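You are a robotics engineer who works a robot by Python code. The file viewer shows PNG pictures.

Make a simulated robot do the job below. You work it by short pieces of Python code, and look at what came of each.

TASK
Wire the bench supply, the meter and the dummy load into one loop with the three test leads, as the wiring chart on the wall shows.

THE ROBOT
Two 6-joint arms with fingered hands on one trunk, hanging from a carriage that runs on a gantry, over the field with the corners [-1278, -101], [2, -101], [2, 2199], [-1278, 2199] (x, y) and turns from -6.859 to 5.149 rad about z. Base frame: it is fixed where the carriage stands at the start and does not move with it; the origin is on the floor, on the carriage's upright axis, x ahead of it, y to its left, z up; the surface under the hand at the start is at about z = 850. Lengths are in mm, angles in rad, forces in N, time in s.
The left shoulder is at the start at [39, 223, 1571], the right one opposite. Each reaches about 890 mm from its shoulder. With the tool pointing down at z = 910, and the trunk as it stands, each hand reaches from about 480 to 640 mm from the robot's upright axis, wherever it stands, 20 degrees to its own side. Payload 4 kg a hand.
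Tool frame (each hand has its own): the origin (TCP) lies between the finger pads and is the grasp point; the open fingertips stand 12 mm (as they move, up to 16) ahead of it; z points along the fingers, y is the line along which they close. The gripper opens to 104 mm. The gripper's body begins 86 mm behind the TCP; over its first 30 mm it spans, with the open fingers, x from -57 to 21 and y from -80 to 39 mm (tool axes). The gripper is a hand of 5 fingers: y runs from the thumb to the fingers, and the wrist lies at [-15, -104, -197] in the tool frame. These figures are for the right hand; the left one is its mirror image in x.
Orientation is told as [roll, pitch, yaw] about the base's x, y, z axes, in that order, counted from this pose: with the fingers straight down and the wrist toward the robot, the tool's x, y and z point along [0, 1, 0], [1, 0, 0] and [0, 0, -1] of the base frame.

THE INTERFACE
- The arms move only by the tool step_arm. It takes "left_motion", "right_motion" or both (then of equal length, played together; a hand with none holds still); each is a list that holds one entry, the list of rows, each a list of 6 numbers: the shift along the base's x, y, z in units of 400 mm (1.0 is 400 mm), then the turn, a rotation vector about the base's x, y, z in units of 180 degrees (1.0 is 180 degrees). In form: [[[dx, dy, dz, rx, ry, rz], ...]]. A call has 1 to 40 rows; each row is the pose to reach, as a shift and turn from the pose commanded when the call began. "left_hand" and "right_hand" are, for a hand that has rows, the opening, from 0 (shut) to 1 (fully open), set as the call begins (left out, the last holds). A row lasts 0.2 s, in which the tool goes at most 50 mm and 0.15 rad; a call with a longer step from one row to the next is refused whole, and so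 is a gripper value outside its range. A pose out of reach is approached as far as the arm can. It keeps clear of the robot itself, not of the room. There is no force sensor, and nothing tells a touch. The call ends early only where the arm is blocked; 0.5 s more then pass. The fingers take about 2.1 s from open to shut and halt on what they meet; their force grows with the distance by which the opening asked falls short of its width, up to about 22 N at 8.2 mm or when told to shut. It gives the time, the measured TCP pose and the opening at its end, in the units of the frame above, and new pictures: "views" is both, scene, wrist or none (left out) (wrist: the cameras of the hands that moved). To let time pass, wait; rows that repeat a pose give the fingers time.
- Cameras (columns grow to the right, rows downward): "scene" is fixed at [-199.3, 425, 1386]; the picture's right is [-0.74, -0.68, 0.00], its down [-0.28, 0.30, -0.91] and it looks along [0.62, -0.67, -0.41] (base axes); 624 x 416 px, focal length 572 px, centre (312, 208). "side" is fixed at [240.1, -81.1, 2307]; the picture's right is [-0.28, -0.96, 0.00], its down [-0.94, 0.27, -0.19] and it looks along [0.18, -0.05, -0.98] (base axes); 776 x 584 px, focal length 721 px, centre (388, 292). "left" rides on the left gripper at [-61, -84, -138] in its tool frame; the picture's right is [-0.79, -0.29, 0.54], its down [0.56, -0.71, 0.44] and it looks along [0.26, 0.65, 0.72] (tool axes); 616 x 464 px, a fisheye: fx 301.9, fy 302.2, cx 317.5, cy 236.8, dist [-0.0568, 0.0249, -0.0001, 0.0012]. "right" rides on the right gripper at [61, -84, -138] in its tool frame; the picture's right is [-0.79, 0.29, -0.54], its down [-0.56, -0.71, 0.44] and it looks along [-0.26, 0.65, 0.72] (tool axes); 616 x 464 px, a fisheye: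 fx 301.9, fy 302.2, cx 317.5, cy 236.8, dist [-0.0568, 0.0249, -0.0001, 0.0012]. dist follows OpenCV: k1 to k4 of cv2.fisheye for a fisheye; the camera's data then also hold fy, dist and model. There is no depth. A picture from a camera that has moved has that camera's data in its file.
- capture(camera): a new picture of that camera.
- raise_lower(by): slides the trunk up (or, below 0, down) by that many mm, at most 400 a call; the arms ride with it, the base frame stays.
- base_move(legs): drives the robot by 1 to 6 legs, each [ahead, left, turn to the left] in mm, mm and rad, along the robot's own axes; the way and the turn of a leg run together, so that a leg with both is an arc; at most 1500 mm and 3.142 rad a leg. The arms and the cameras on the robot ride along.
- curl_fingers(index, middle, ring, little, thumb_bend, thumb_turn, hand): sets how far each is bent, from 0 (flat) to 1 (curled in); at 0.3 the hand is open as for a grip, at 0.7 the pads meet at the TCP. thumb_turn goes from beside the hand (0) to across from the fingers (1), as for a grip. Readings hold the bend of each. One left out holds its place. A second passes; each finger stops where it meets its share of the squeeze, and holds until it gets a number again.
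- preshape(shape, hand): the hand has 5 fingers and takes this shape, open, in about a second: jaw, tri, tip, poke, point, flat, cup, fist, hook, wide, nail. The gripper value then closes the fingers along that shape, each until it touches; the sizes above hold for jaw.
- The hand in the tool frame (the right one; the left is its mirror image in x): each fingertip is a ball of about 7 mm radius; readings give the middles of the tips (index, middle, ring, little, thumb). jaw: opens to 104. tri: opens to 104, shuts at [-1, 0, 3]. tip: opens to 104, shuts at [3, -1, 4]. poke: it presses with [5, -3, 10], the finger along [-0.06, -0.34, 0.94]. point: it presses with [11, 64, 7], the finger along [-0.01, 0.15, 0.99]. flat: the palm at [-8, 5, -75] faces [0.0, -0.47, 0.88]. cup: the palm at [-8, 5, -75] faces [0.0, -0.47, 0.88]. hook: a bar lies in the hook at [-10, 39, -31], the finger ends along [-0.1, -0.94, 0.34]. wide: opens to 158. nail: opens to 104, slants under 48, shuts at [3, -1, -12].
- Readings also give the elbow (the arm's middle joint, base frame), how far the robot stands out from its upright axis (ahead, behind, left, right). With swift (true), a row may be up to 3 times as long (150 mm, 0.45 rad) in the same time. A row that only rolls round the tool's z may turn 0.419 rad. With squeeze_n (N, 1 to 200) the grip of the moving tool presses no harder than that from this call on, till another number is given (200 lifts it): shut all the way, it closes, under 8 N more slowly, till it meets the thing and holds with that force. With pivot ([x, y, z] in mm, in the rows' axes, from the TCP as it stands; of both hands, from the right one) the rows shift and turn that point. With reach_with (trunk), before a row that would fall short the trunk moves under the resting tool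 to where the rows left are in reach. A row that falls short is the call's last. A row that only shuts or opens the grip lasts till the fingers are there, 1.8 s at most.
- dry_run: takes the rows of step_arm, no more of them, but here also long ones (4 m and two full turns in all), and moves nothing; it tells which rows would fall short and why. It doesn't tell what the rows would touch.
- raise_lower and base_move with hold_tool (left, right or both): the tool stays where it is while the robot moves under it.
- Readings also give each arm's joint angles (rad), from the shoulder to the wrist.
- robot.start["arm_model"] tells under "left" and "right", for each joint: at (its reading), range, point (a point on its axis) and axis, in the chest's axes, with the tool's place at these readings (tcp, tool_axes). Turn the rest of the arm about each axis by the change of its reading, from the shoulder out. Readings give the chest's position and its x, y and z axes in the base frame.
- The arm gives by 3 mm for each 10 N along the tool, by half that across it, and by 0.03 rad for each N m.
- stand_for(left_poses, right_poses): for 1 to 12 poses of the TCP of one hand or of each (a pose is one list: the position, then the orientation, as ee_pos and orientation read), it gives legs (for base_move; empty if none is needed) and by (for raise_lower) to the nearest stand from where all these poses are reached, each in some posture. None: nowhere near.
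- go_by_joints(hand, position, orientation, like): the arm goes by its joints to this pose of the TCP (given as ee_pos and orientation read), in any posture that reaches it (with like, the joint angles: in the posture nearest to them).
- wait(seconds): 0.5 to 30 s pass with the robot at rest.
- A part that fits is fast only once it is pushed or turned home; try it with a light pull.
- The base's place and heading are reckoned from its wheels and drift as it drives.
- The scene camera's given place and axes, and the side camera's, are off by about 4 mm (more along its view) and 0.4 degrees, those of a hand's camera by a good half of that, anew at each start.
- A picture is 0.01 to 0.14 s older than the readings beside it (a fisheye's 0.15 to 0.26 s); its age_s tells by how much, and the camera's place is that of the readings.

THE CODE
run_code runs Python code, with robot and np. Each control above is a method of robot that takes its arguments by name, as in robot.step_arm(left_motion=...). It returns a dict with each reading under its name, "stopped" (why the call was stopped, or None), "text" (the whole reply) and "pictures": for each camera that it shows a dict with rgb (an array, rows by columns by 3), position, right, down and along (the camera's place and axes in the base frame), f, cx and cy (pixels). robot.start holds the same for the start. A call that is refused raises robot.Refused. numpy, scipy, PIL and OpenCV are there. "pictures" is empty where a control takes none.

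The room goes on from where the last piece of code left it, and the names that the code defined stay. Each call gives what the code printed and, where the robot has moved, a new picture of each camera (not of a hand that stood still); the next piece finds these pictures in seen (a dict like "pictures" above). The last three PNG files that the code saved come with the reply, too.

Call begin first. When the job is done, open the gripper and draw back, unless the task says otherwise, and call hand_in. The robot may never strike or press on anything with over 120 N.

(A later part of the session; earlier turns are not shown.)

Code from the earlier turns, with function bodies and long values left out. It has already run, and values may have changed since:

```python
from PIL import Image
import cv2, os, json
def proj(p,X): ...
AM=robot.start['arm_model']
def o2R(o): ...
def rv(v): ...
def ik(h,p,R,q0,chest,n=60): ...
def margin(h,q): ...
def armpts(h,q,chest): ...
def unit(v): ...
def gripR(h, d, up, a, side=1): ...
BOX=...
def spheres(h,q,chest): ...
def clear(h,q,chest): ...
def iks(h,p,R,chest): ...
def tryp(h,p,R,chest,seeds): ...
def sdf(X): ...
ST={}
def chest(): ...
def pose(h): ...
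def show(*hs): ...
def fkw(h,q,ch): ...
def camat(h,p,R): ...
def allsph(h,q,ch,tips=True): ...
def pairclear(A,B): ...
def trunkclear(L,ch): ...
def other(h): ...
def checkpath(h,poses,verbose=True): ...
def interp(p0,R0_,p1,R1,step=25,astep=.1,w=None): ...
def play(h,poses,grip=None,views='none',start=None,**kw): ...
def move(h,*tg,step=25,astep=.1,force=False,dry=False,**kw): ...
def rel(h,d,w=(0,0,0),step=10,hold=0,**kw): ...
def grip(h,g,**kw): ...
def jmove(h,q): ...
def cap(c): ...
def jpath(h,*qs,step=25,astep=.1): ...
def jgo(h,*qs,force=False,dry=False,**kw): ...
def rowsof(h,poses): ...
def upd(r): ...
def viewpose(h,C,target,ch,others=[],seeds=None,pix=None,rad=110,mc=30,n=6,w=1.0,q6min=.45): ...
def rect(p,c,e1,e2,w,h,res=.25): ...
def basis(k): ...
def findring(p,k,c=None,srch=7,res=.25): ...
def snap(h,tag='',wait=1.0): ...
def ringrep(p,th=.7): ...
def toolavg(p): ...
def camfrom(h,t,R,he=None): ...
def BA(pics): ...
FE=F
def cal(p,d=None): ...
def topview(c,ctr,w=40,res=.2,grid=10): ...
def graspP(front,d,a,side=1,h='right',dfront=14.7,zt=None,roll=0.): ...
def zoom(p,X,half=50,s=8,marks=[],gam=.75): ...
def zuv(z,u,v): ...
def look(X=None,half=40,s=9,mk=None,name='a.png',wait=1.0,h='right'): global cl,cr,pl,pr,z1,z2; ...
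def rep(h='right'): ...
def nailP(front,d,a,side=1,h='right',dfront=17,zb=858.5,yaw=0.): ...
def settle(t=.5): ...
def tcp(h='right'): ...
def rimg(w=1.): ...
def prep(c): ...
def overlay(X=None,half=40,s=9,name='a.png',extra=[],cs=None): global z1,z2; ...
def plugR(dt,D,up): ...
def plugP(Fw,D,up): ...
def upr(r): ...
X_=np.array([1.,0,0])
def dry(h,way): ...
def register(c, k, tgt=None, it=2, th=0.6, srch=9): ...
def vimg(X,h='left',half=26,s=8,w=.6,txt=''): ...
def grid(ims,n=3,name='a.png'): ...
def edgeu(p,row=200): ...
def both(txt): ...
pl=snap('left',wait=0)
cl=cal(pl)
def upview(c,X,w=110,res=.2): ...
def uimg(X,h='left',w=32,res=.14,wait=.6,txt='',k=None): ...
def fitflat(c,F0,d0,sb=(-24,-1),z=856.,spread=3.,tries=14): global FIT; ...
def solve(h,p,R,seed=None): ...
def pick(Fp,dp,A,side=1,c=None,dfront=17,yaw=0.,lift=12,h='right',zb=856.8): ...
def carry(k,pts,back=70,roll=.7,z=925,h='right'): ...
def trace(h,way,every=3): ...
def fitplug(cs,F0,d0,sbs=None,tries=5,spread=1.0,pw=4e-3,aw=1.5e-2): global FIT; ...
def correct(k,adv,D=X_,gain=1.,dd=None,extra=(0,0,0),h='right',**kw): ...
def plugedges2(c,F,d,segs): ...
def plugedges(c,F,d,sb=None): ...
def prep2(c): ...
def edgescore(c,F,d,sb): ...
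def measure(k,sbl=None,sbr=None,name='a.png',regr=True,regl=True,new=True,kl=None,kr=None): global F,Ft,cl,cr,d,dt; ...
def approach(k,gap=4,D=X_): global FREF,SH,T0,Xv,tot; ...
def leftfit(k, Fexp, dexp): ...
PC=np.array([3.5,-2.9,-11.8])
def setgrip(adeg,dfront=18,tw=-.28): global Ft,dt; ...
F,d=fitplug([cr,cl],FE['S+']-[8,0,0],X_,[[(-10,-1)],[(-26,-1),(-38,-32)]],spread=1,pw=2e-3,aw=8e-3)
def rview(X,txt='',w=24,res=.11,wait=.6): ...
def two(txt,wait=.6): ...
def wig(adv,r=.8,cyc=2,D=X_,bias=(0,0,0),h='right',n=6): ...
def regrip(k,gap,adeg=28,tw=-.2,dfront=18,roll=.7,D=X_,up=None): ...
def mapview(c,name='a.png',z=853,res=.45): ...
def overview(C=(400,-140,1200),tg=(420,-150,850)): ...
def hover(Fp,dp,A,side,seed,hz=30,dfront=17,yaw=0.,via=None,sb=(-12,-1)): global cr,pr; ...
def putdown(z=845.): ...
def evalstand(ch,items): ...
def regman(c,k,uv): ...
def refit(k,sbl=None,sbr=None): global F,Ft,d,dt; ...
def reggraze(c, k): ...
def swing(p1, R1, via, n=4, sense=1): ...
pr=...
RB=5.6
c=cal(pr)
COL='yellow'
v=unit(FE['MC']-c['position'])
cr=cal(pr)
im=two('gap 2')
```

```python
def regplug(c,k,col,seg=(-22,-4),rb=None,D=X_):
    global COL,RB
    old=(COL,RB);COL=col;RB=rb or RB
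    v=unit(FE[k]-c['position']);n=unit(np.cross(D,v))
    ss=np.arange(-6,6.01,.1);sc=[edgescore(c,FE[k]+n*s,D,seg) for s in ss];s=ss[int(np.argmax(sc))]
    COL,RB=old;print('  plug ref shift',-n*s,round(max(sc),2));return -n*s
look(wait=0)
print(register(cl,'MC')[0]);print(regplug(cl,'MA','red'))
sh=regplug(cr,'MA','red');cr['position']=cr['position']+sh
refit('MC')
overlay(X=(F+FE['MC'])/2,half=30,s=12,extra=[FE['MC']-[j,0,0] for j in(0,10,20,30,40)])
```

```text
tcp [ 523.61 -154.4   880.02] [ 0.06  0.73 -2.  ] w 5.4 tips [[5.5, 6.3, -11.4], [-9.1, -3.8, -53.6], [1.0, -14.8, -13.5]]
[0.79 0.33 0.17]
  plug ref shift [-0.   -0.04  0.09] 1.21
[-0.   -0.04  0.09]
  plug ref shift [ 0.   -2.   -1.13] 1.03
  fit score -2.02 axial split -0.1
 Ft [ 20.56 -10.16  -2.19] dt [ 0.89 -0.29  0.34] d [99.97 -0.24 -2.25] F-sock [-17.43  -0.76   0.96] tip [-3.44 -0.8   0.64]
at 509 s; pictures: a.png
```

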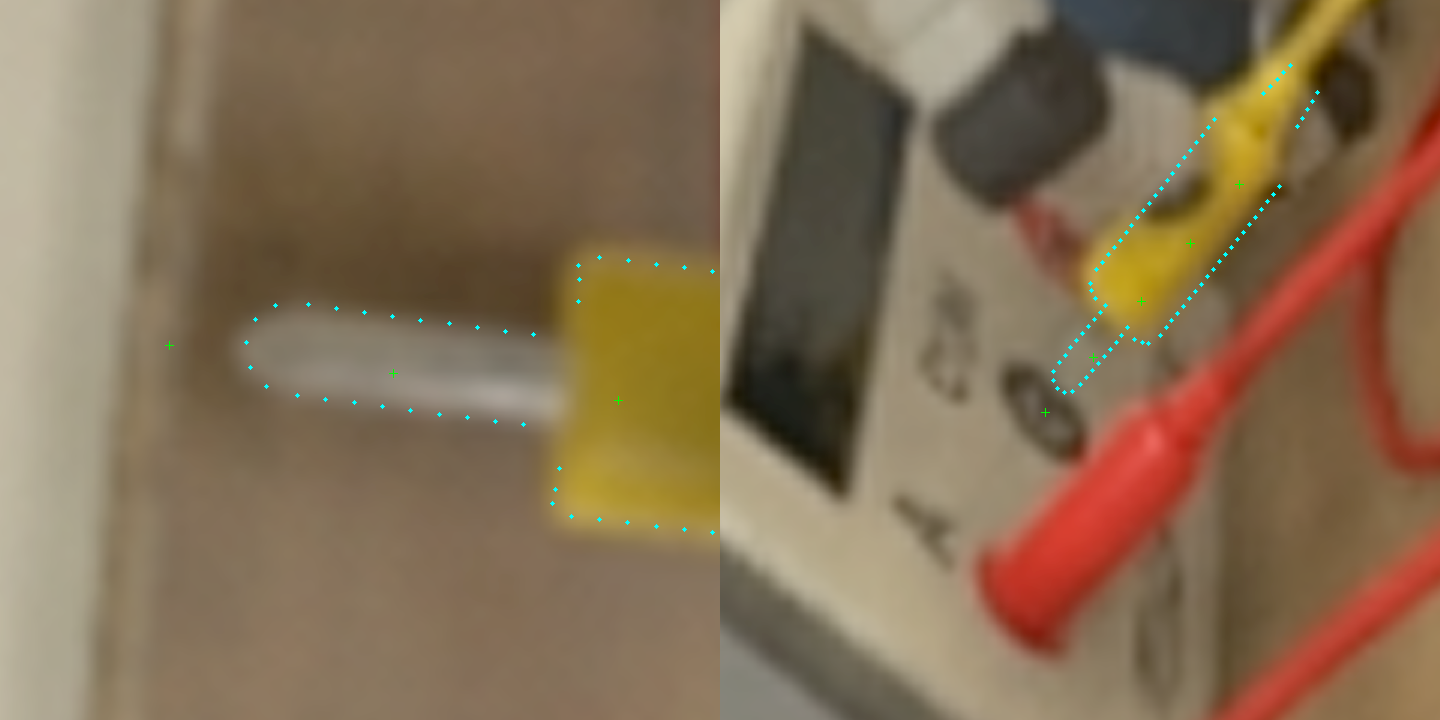

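```python
SH=cl['position']-cal(pl)['position']
rel('right',[1.5,.7,-.9],step=2);ims=[two('-2')]
rel('right',[3.5,0,0],step=1.5);ims.append(two('+1.5'))
leftfit('MC',FE['MC']-[12.5,0,0],X_)
wig(2.5,r=.5,cyc=1);ims.append(two('+4'))
leftfit('MC',FE['MC']-[11,0,0],X_)
Image.fromarray(np.hstack(ims)).save('a.png')
```

```text
[523.9, -153.9, 878.7] [0.057, 0.733, -2.0] w 5.4 [[5.5, 6.3, -11.4], [-9.1, -3.8, -53.6], [1.0, -14.8, -13.5]]
[529.3, -153.0, 877.7] [0.057, 0.733, -2.0] w 5.2 [[5.5, 6.3, -11.4], [-9.1, -3.8, -53.6], [1.0, -14.8, -13.5]]
    left: front gap 12.3 across -0.6 tilt 1.9 deg  score -1.02
[530.9, -154.0, 877.5] [0.059, 0.733, -2.0] w 5.6 [[5.9, 5.5, -12.3], [-9.1, -3.8, -53.6], [-0.7, -14.3, -13.1]]
    left: front gap 9.2 across -0.3 tilt 3.7 deg  score -1.01
at 514 s; pictures: scene, right, side, a.png
```

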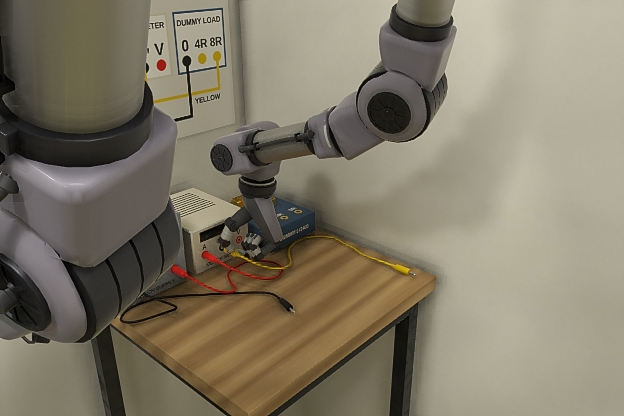

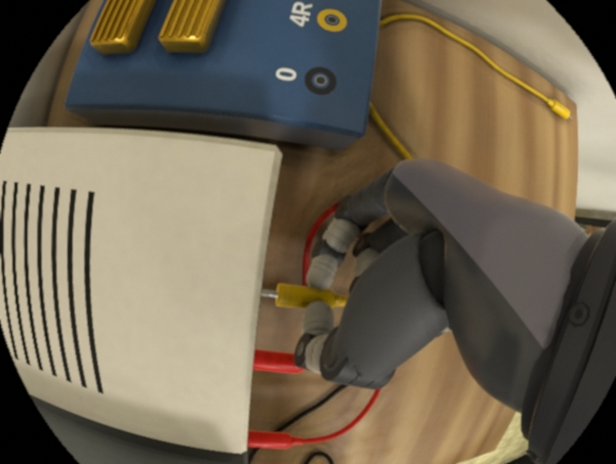

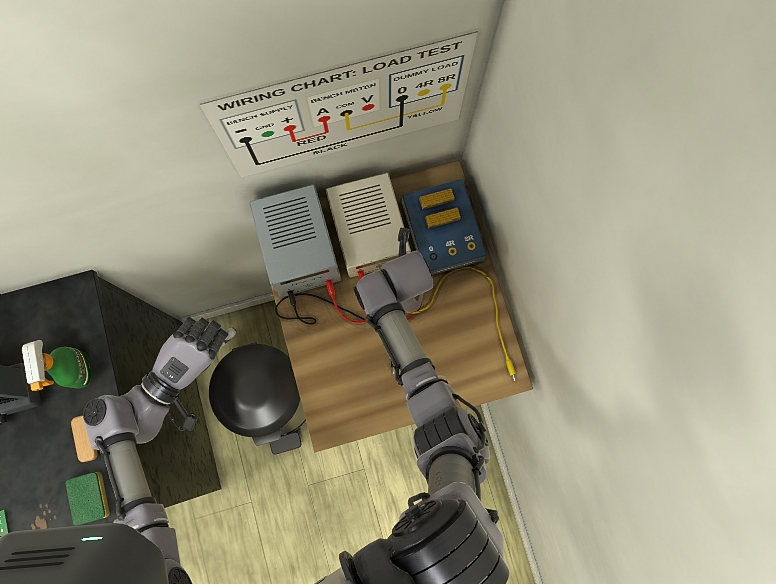

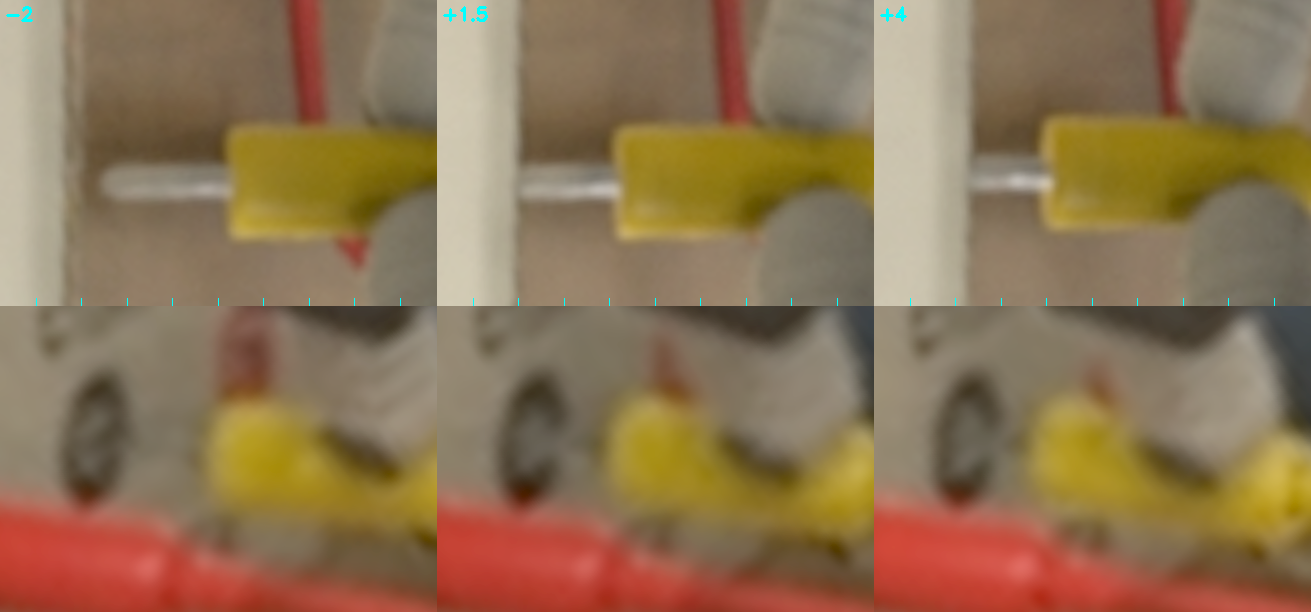

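```python
grip('right',0.0,squeeze_n=16);settle(.5);ims=[two('sq16')]
leftfit('MC',FE['MC']-[10,0,0],X_)
wig(5,r=.6,cyc=1,bias=(0,.5,1.2));ims.append(two('+9'))
leftfit('MC',FE['MC']-[8,0,0],X_)
wig(4,r=.6,cyc=1,bias=(0,.4,.8));ims.append(two('+13'))
leftfit('MC',FE['MC']-[6,0,0],X_)
Image.fromarray(np.hstack(ims)).save('a.png')
```

```text
[530.9, -153.9, 877.5] [0.059, 0.733, -2.0] w 4.9 [[5.9, 5.5, -12.3], [-10.4, -1.5, -59.0], [1.5, -13.9, -13.5]]
    left: front gap 9.3 across -0.5 tilt 3.1 deg  score -1.02
[535.4, -152.8, 876.7] [0.053, 0.73, -2.003] w 3.6 [[5.9, 5.5, -12.3], [-10.4, -1.5, -59.0], [0.4, -14.3, -13.1]]
    left: front gap 8.1 across -1.1 tilt 2.9 deg  score -1.03
[537.0, -153.5, 879.8] [0.053, 0.73, -2.004] w 3.2 [[5.9, 5.5, -12.3], [-10.4, -1.5, -59.0], [-0.2, -12.6, -13.3]]
    left: front gap 7.1 across -0.7 tilt 1.7 deg  score -1.01
at 520 s; pictures: scene, right, side, a.png
```

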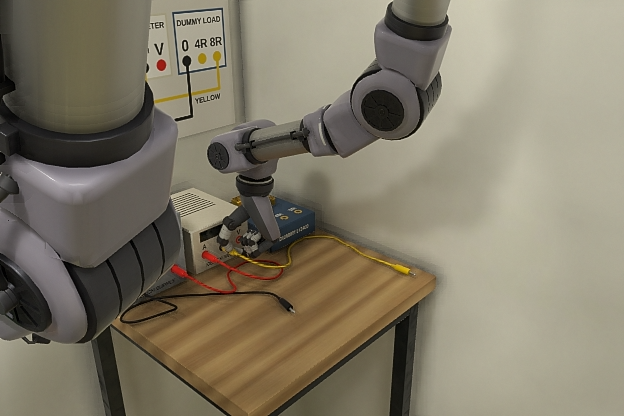

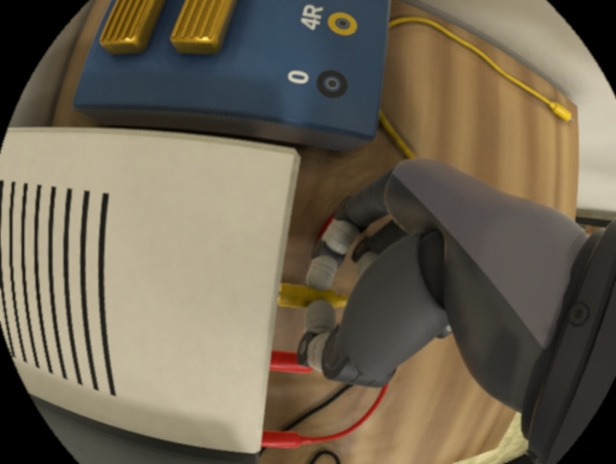

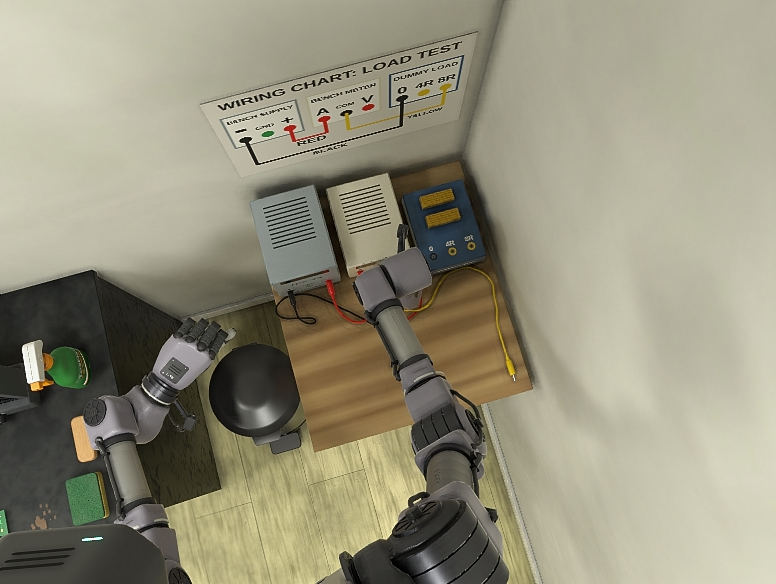

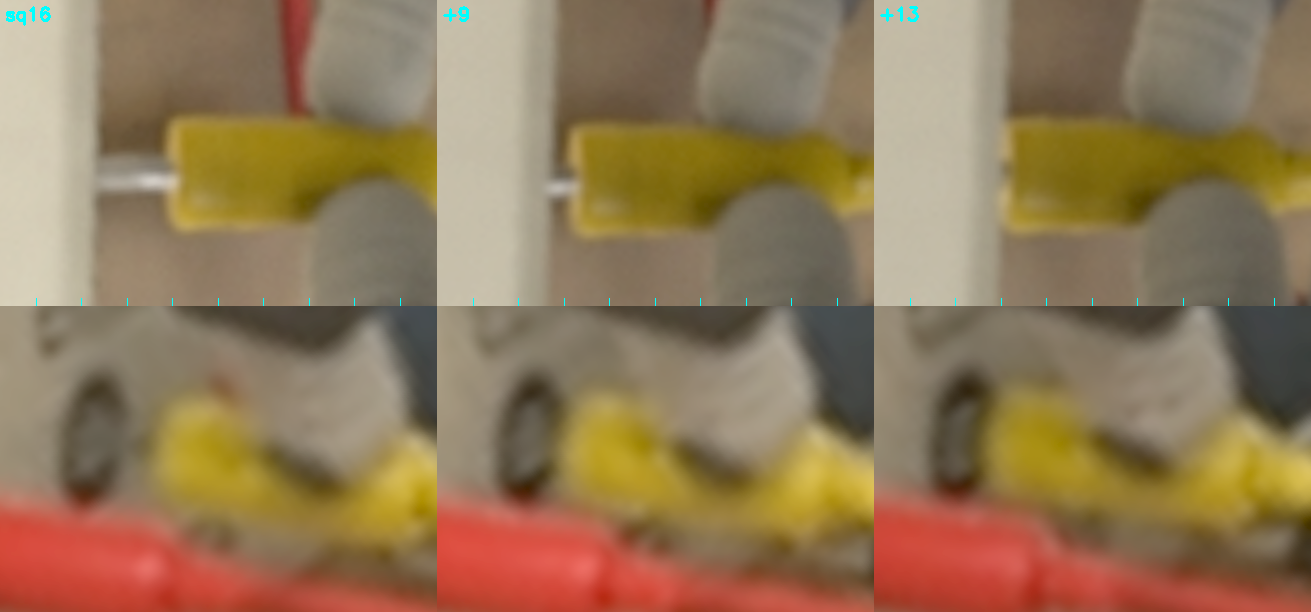

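```python
ims=[]
wig(4,r=.6,cyc=1,bias=(0,.3,.6));ims.append(two('+17'))
wig(3,r=.6,cyc=1,bias=(0,.2,.4));ims.append(two('+20'))
wig(2.5,r=.6,cyc=1,bias=(0,.1,.3));ims.append(two('+22.5'))
Image.fromarray(np.hstack(ims)).save('a.png')
```

```text
[539.4, -152.3, 877.5] [0.048, 0.728, -2.006] w 3.1 [[5.9, 5.5, -12.3], [-10.4, -1.5, -59.0], [-0.2, -12.6, -13.3]]
[542.3, -151.2, 878.5] [0.051, 0.727, -2.004] w 3.1 [[5.9, 5.5, -12.3], [-10.4, -1.5, -59.0], [-0.2, -12.6, -13.3]]
[543.0, -152.1, 877.4] [0.047, 0.728, -2.006] w 2.5 [[5.9, 5.5, -12.3], [-10.4, -1.5, -59.0], [-0.2, -12.6, -13.3]]
at 527 s; pictures: scene, right, side, a.png
```

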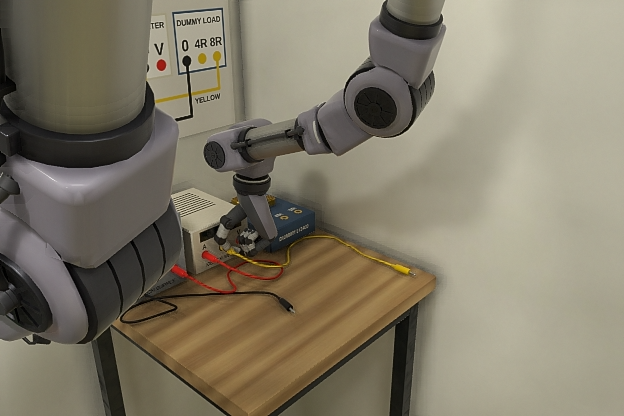

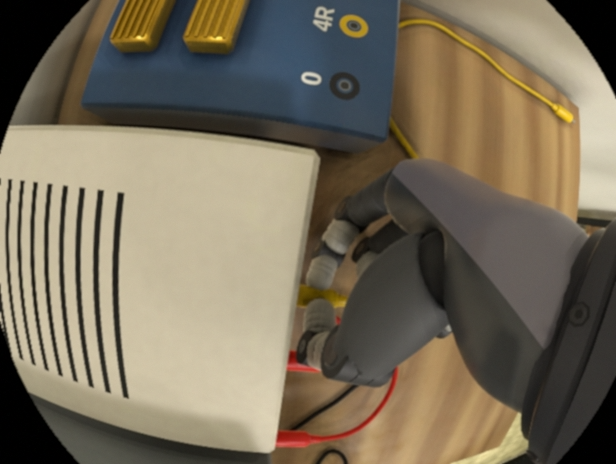

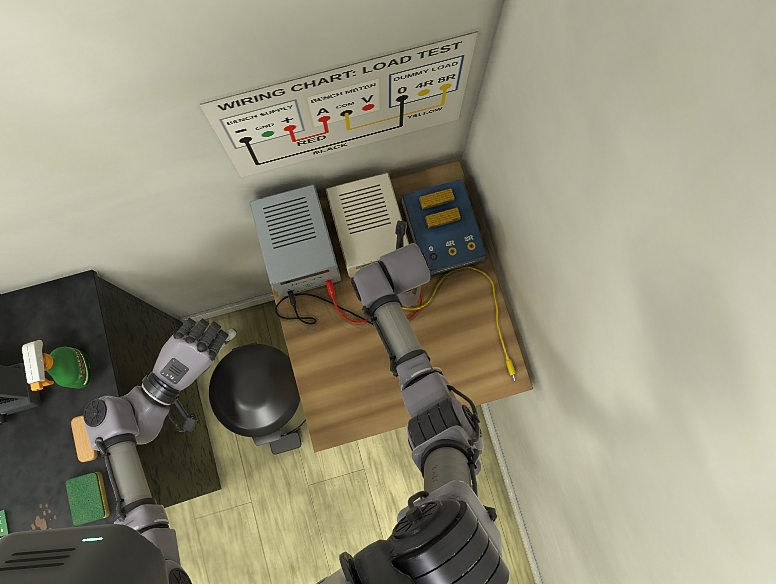

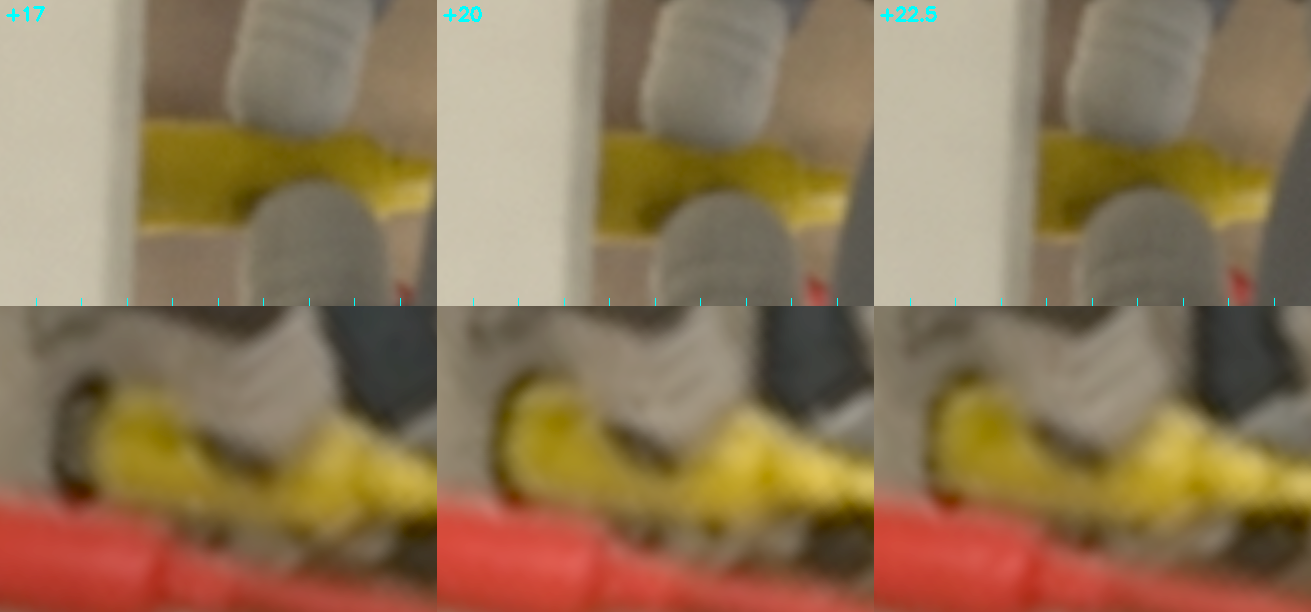

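```python
ims=[]
wig(1.8,r=.6,cyc=1,bias=(0,.1,.2));ims.append(two('+24.3'))
rel('right',[-7,-.8,-1.8],step=3);ims.append(two('relax'))
grip('right',0.22);settle(.4);ims.append(two('open'))
Image.fromarray(np.hstack(ims)).save('a.png')
```

```text
[543.3, -152.0, 877.6] [0.047, 0.728, -2.007] w 3.0 [[5.9, 5.5, -12.3], [-10.4, -1.5, -59.0], [-0.2, -12.6, -13.3]]
[542.9, -152.3, 877.3] [0.054, 0.729, -2.001] w 2.9 [[5.9, 5.5, -12.3], [-10.4, -1.5, -59.0], [-0.2, -12.6, -13.3]]
Traceback (most recent call last):
  File "code96", line 4, in <module>
    grip('right',0.22);settle(.4);ims.append(two('open'))
                       ~~~~~~^^^^
  File "code32", line 7, in settle
    def settle(t=.5): upd(robot.wait(seconds=t))
                          ~~~~~~~~~~^^^^^^^^^^^
Refused: 0.4 is not a number from 0.5 to 30
at 532 s; pictures: scene, right, side
```

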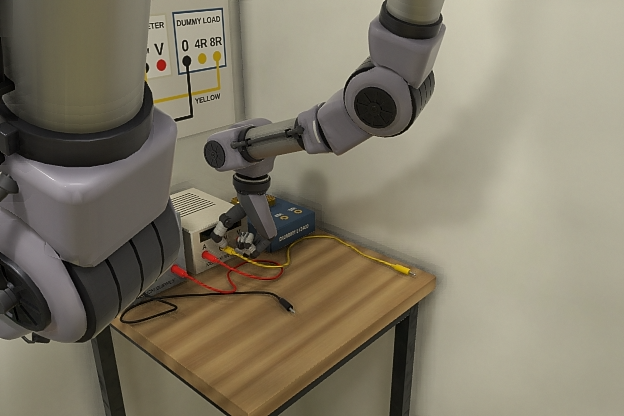

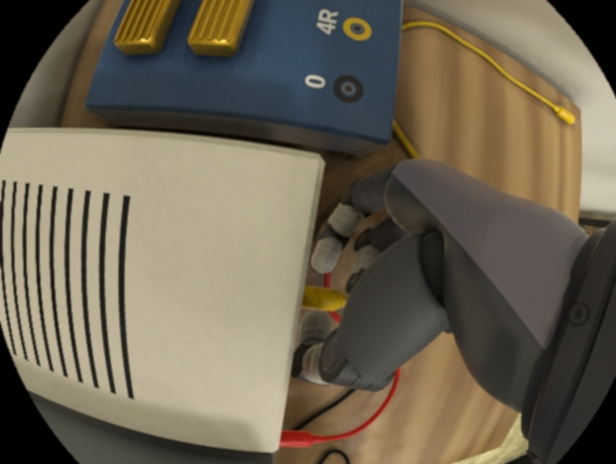

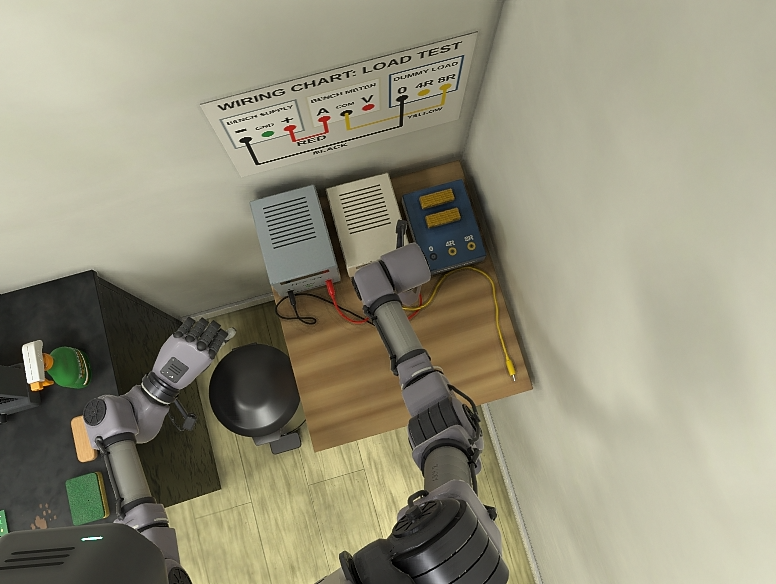

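```python
ims.append(two('open'))
rel('right',upr(.65)*25+[-4,0,0],step=6);ims.append(two('up'))
rel('right',[-22,0,25],step=10)
Image.fromarray(np.hstack(ims)).save('a.png')
p=snap('right');c=cal(p);print(c['position'])
im=rect(c,(FE['MC']+FE['MA'])/2-[15,0,0],np.array([-1.,0,0]),np.array([0,1.,0]),40,40,.1)
Image.fromarray((255*(im/255.)**.8).astype(np.uint8)).save('b.png')
```

```text
[545.0, -153.1, 879.6] [0.056, 0.733, -2.0] w 24.1 [[8.2, 18.6, -11.6], [-10.1, -3.0, -47.9], [0.0, -19.4, -13.2]]
[541.7, -167.3, 899.5] [0.057, 0.732, -2.0] w 24.4 [[8.2, 18.6, -11.6], [-10.1, -3.0, -47.9], [0.0, -19.4, -13.2]]
[ 553.57 -219.16 1085.39]
at 536 s; pictures: scene, right, side, a.png, b.png
```

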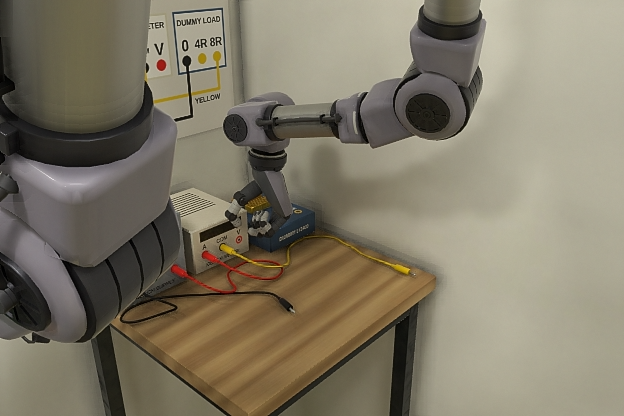

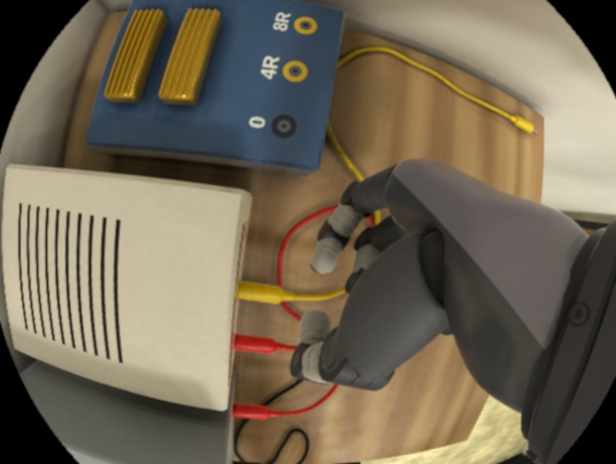

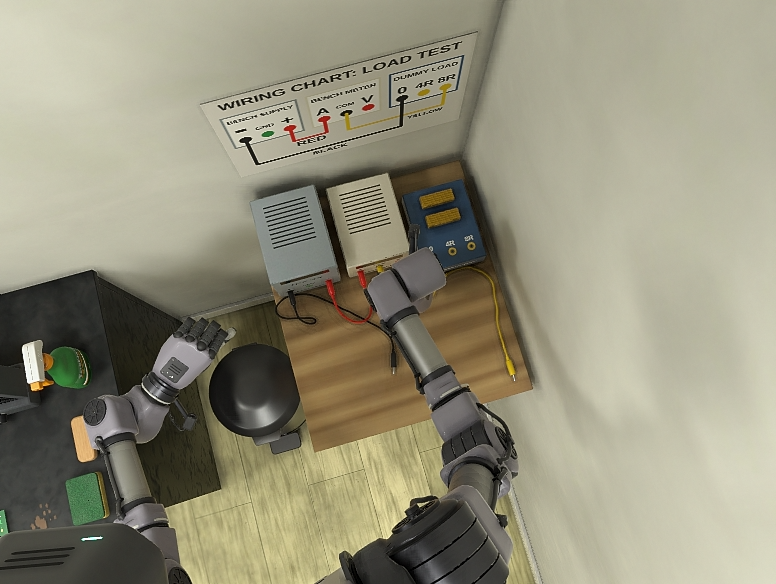

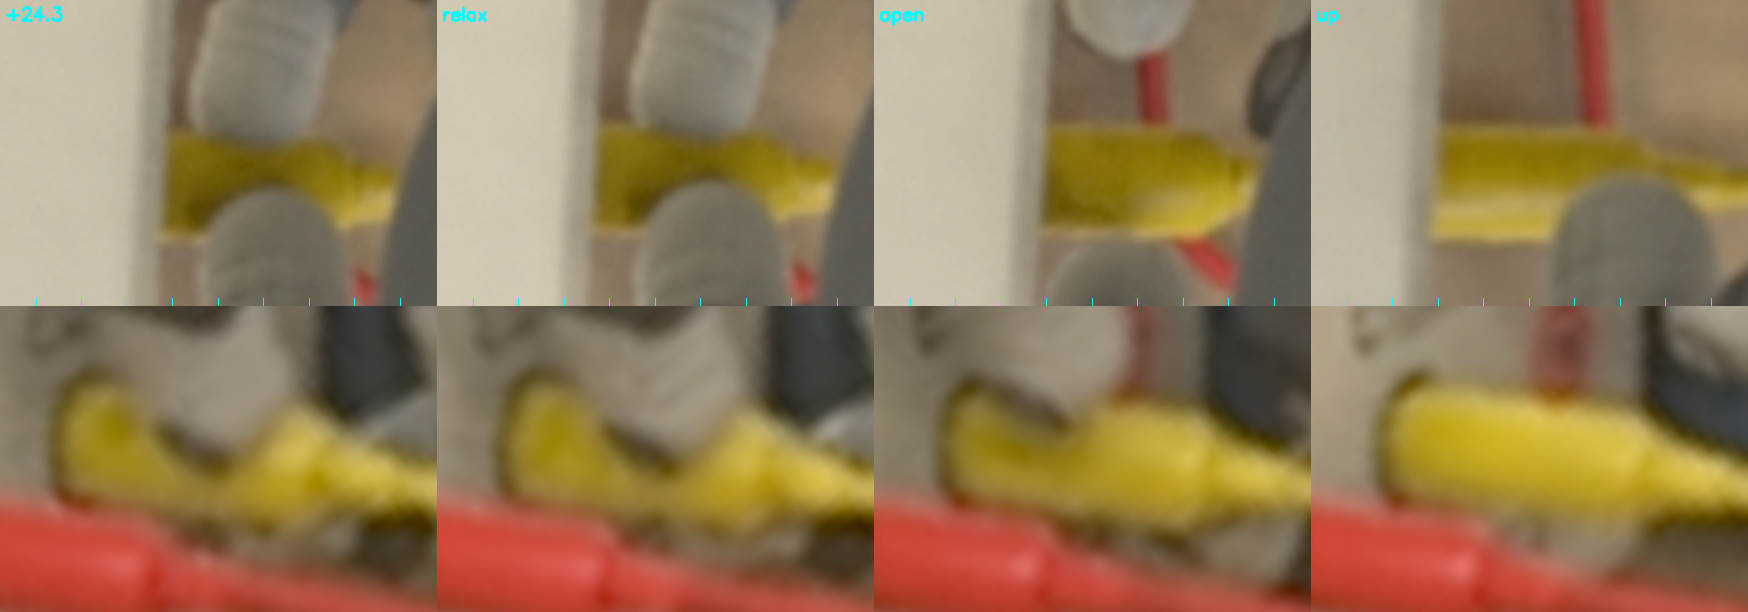

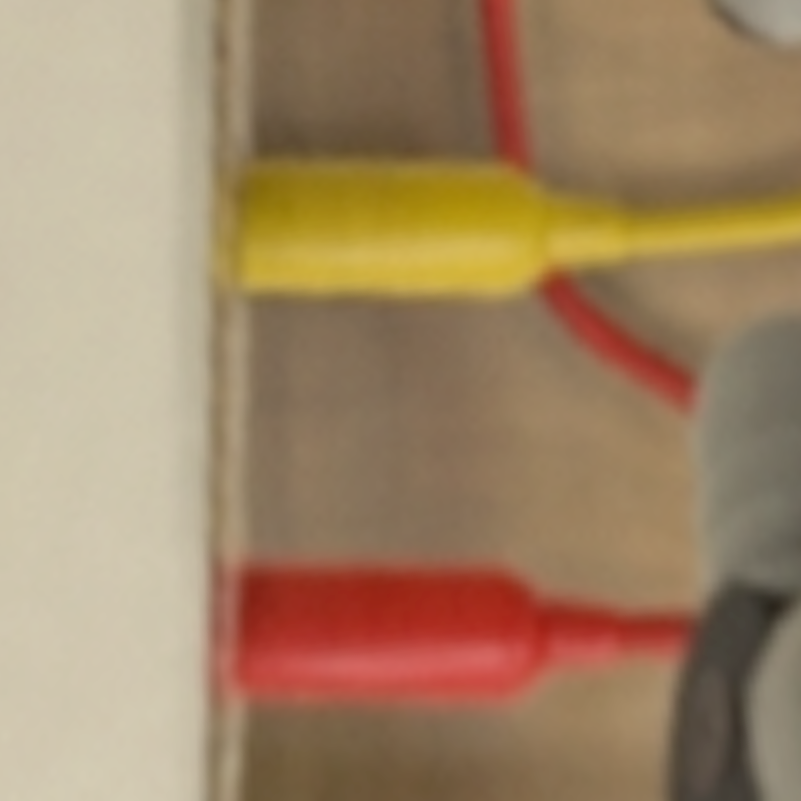

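```python
print(BOX,AM['right']['range'],ST['right_joint angles'],chest(),PC)
DZ=np.array([0,0,-1.])
def vup(deg): return -np.array([np.cos(np.radians(deg)),np.sin(np.radians(deg)),0])
def bestik(h,p,R,ch,n=14):
    rs=np.random.RandomState(0);out=[]
    for i in range(n):
        s=np.array([.2,.1,0,1.3,0,0,0])+rs.randn(7)*[.3,.15,0,.4,1.5,1.,1.5]
        q,e=ik(h,p,R,s,ch)
        if e<2e-3 and not any(np.abs(q-o).max()<.05 for o in out):out.append(q)
    return out
setgrip(28,19,-.3)
for ch in [chest(),[-3,98,1549,-.3],[-3,0,1549,-.0],[-3,98,1480,0.]]:
    print('stand',np.round(ch,2))
    for deg in(-25,-40,-55):
        p,R=plugP(FE['L8'],DZ,vup(deg))
        for q in bestik('right',p,R,ch):
            L=spheres('right',q,ch);c=sdf(L[:,:3])-L[:,3]
            print(' ',deg,q,'m%.2f'%margin('right',q),'c',round(c.min()),c.argmin(),'cam',L[-2,:3])
```

```text
[((564, -73, 850), (732, 55, 982)), ((564, -222, 850), (732, -94, 940)), ((523, -368, 850), (690, -240, 898)), ((600, -340, 898), (680, -268, 915)), ((238, -386, 820), (748, 72, 850)), ((213, 445, 0), (760, 1500, 750)), ((490, 480, 750), (620, 600, 1020))] [[-1.15192, 2.96706], [-0.2, 2.56563], [0.0, 0.0], [0.03491, 2.51327], [-2.86234, 2.86234], [-2.00713, 2.00713], [-3.00197, 3.00197]] [0.01, 0.337, 0.0, 1.372, 0.382, -1.307, 2.257] [-2.7, 97.8, 1549.9, 0.297] [  3.5  -2.9 -11.8]
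stand [  -2.7   97.8 1549.9    0.3]
  -40 [ 0.02  0.36  0.    0.64  0.46  0.66 -0.96] m0.56 c 27 15 cam [ 397.52 -295.97  901.96]
  -55 [-0.02  0.35  0.    0.9   1.17  0.57 -1.6 ] m0.55 c 27 15 cam [ 416.18 -258.65  901.97]
  -55 [ 0.05  0.46  0.    0.46 -2.43 -0.72  2.16] m0.42 c 23 10 cam [ 416.18 -258.65  901.98]
stand [  -3.    98.  1549.    -0.3]
stand [  -3.    0. 1549.   -0.]
  -25 [ 0.32  0.31  0.    0.48  2.66 -0.72  2.75] m0.21 c -69 10 cam [ 389.15 -336.85  901.98]
  -40 [ 0.26  0.05  0.    0.54  0.11  0.59 -1.06] m0.25 c 27 15 cam [ 397.52 -295.97  901.96]
  -55 [ 0.26 -0.01  0.    0.68  0.7   0.55 -1.6 ] m0.19 c 27 15 cam [ 416.18 -258.65  901.96]
  -55 [ 0.34  0.16  0.    0.33 -2.74 -0.72  2.01] m0.12 c 24 10 cam [ 416.18 -258.65  901.97]
stand [  -3.   98. 1480.    0.]
  -25 [ 0.18  0.33  0.    0.65 -0.46  0.68 -0.38] m0.53 c -24 11 cam [ 389.15 -336.85  901.97]
  -40 [ 0.11  0.24  0.    0.94  0.05  0.34 -0.83] m0.44 c 27 15 cam [ 397.52 -295.98  901.96]
  -55 [ 0.08  0.26  0.    1.23  1.57  0.26 -2.27] m0.46 c 27 15 cam [ 416.19 -258.66  901.95]
  -55 [ 0.13  0.35  0.    0.84 -2.54 -0.38  1.95] m0.32 c 25 10 cam [ 416.18 -258.66  901.96]
at 536 s; pictures: none, as the robot has not moved
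```

```python
for ch in [[-3,98,1400,.297],[-3,98,1320,.297],[-3,98,1250,.297],[-3,98,1320,0.],[-3,98,1250,0.],[-3,150,1300,-.2]]:
    print('stand',np.round(ch,2))
    for deg in(-40,-55):
        p,R=plugP(FE['L8'],DZ,vup(deg))
        for q in bestik('right',p,R,ch,10):
            L=spheres('right',q,ch);c=sdf(L[:,:3])-L[:,3]
            print(' ',deg,q,'m%.2f'%margin('right',q),'c',round(c.min()),c.argmin(),'elbow',L[3,:3],'2nd',round(c[:14].min()))
print(ST['text'][:1500] if 'text' in ST else ST.keys())
```

```text
stand [  -3.    98.  1400.     0.3]
  -40 [-0.48  0.83  0.    1.68  1.98  0.5  -2.08] m0.67 c -33 3 elbow [  98.41 -369.56 1179.57] 2nd -33
  -40 [-0.43  0.8   0.    1.27 -1.94 -0.46  1.89] m0.72 c -40 5 elbow [ 102.29 -360.06 1168.58] 2nd -40
  -55 [-0.39  0.75  0.    1.71  2.24  0.73 -2.37] m0.63 c -10 3 elbow [ 105.17 -347.47 1155.38] 2nd -10
  -55 [-0.35  0.62  0.    1.31 -1.49 -0.58  1.34] m0.80 c 17 5 elbow [  93.18 -314.83 1126.76] 2nd 17
stand [  -3.    98.  1320.     0.3]
  -40 [-0.68  1.21  0.    1.92  2.28  0.79 -2.04] m0.47 c -90 3 elbow [ 143.32 -426.55 1205.16] 2nd -90
  -40 [-0.63  1.    0.    1.54 -1.43 -0.57  1.57] m0.52 c -70 5 elbow [ 104.59 -406.04 1153.16] 2nd -70
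  -55 [-0.51  1.05  0.    1.94  2.49  0.96 -2.35] m0.37 c -69 3 elbow [ 133.15 -405.67 1155.64] 2nd -69
  -55 [-0.48  0.77  0.    1.62 -1.09 -0.7   1.04] m0.67 c -20 3 elbow [  85.8  -357.41 1086.13] 2nd -20
stand [  -3.    98.  1250.     0.3]
  -55 [-0.64  1.04  0.    1.85 -0.83 -0.91  1.02] m0.51 c -73 3 elbow [ 110.39 -410.35 1091.47] 2nd -73
stand [  -3.   98. 1320.    0.]
  -40 [-0.08  0.39  0.    1.56 -0.33 -0.12 -0.29] m0.59 c 27 15 elbow [  41.55 -255.56 1000.16] 2nd 28
  -40 [-0.08  0.43  0.    1.48 -0.75 -0.05  0.16] m0.63 c 24 10 elbow [  41.94 -267.37 1005.25] 2nd 24
  -55 [-0.03  0.32  0.    1.47 -1.06 -0.32  0.4 ] m0.52 c 20 10 elbow [  55.87 -233.85  992.65] 2nd 20
stand [  -3.   98. 1250.    0.]
  -40 [-0.09  0.47  0.    1.81 -0.1  -0.35 -0.45] m0.67 c 27 15 elbow [  39.04 -282.06  942.28] 2nd 28
  -55 [-0.02  0.32  0.    1.74 -0.58 -0.51 -0.12] m0.52 c 20 7 elbow [  60.57 -232.64  922.55] 2nd 20
stand [  -3.   150.  1300.    -0.2]
  -40 [ 0.17  0.28  0.    1.58  0.59 -0.37 -1.34] m0.48 c 27 15 elbow [  57.14 -186.82  979.16] 2nd 27
  -40 [ 0.19  0.38  0.    1.24 -1.44  0.24  0.75] m0.58 c 20 10 elbow [  54.5  -219.89  991.96] 2nd 20
  -55 [ 0.2   0.13  0.    1.42 -0.38 -0.26 -0.51] m0.33 c 27 15 elbow [  77.3  -140.18  971.34] 2nd 51
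taken
at 536 s; pictures: none, as the robot has not moved
```

```python
Rk=rv([np.radians(3),0,0])@o2R([0,0,-np.pi/2]);print(Rk)
way=[((490,-175,960),None),((305,-290,930),Rk)]
move('right',*way,((297,-318,863),Rk),dry=True)
move('right',*way)
upd(robot.preshape(shape='jaw',hand='right'));rep()
print(ST['right_fingertips'])
pr=snap('right');cr=cal(pr);mapview(cr,'a.png')
```

```text
[[ 1.    0.    0.  ]
 [ 0.   -1.    0.05]
 [ 0.   -0.05 -1.  ]]
  path right: n 14 err 0.0000 margin 0.47 clear 39 arms 232 dq 0.13 [-0.44  0.27  0.    1.39 -0.32 -1.19  2.12]
  path right: n 11 err 0.0000 margin 0.48 clear 67 arms 232 dq 0.13 [-0.51  0.28  0.    1.7  -0.3  -1.42  2.06]
  off [ 0.  -0.5 -1.5] [0.09 0.29 0.18]
[305.0, -290.2, 928.3] [-0.006, 0.055, -1.569] w 98.1 [[11.8, 57.9, 1.9], [-10.3, 51.9, 4.3], [0.4, -59.3, 2.3]]
[[11.8, 57.9, 1.9], [-10.3, 51.9, 4.3], [-30.3, 50.8, 1.2], [-52.9, 45.4, -13.7], [0.4, -59.3, 2.3]]
at 541 s; pictures: scene, right, side, a.png
```

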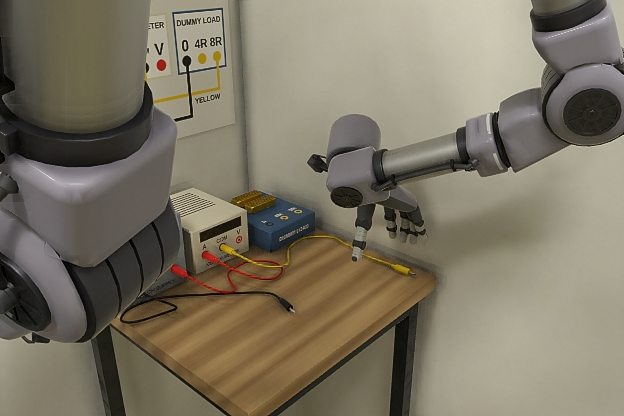

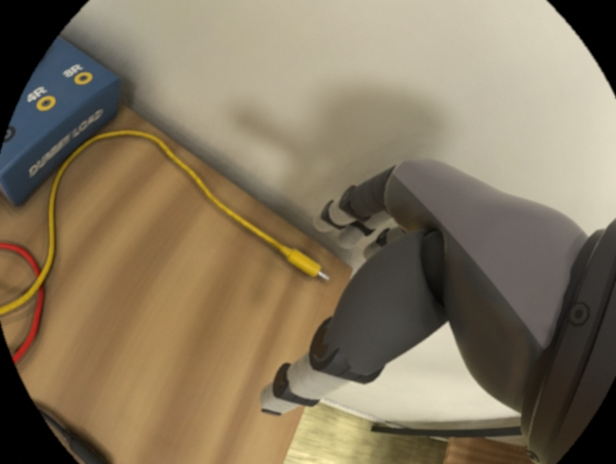

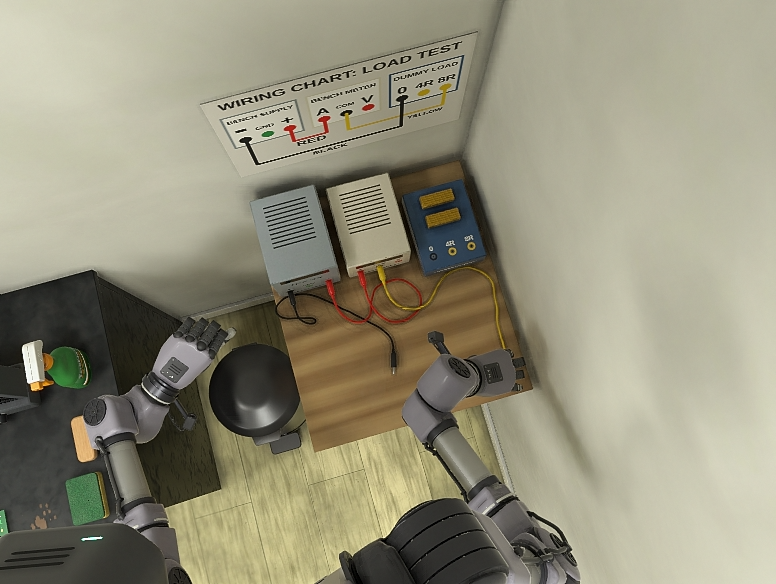

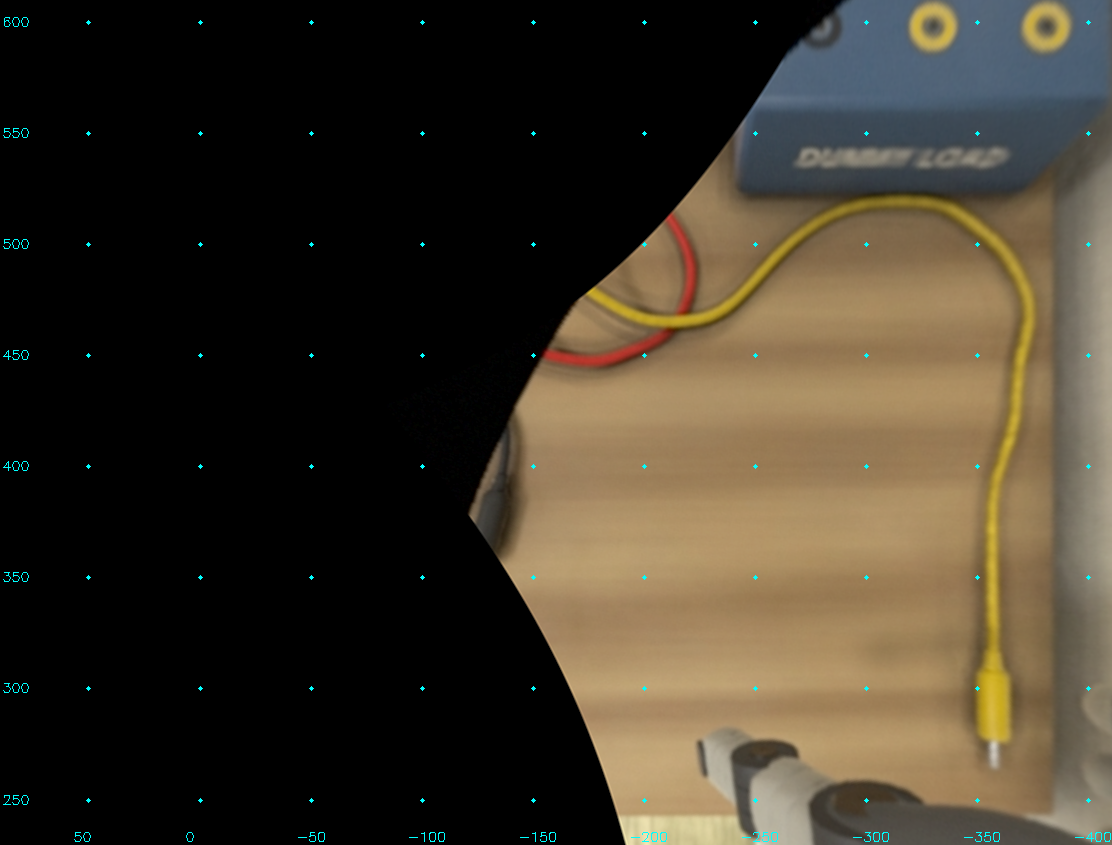

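```python
COL='yellow';RB=5.6
Fp,dp=fitflat(cr,[279,-356],[-1,0])
print(ST['right_fingertips'])
def tipsw():
    p,R=pose('right');return p+np.array(ST['right_fingertips'])@R.T
move('right',((Fp[0]+17,Fp[1]-17+58.3,895),Rk));settle();print(tipsw())
rel('right',[0,0,-20],step=5);settle();print(tipsw())
pr=snap('right');cr=cal(pr);Image.fromarray(zoom(cr,Fp+[15,-5,5],70,6)[0]).save('a.png')
```

```text
flat fit -1.03 [ 279.81 -354.5   856.  ] [-1.   -0.06  0.  ]
[[11.8, 57.9, 1.9], [-10.1, 59.2, 4.2], [-32.0, 58.4, 1.3], [-54.4, 51.6, -17.3], [0.4, -60.2, 1.7]]
  path right: n 2 err 0.0000 margin 0.49 clear 44 arms 307 dq 0.07 [-0.5   0.3   0.    1.55 -0.29 -1.29  2.1 ]
  off [-0.31  2.7   0.1 ] [-0.14  0.06 -0.01]
[[ 308.45 -368.23  890.94]
 [ 286.55 -369.44  888.55]
 [ 264.65 -368.79  891.47]
 [ 242.22 -362.91  910.35]
 [ 296.95 -250.29  896.79]]
[[ 309.45 -370.13  869.54]
 [ 287.55 -371.34  867.15]
 [ 265.65 -370.69  870.07]
 [ 243.22 -364.81  888.95]
 [ 297.95 -252.19  875.39]]
at 545 s; pictures: scene, right, side, a.png
```

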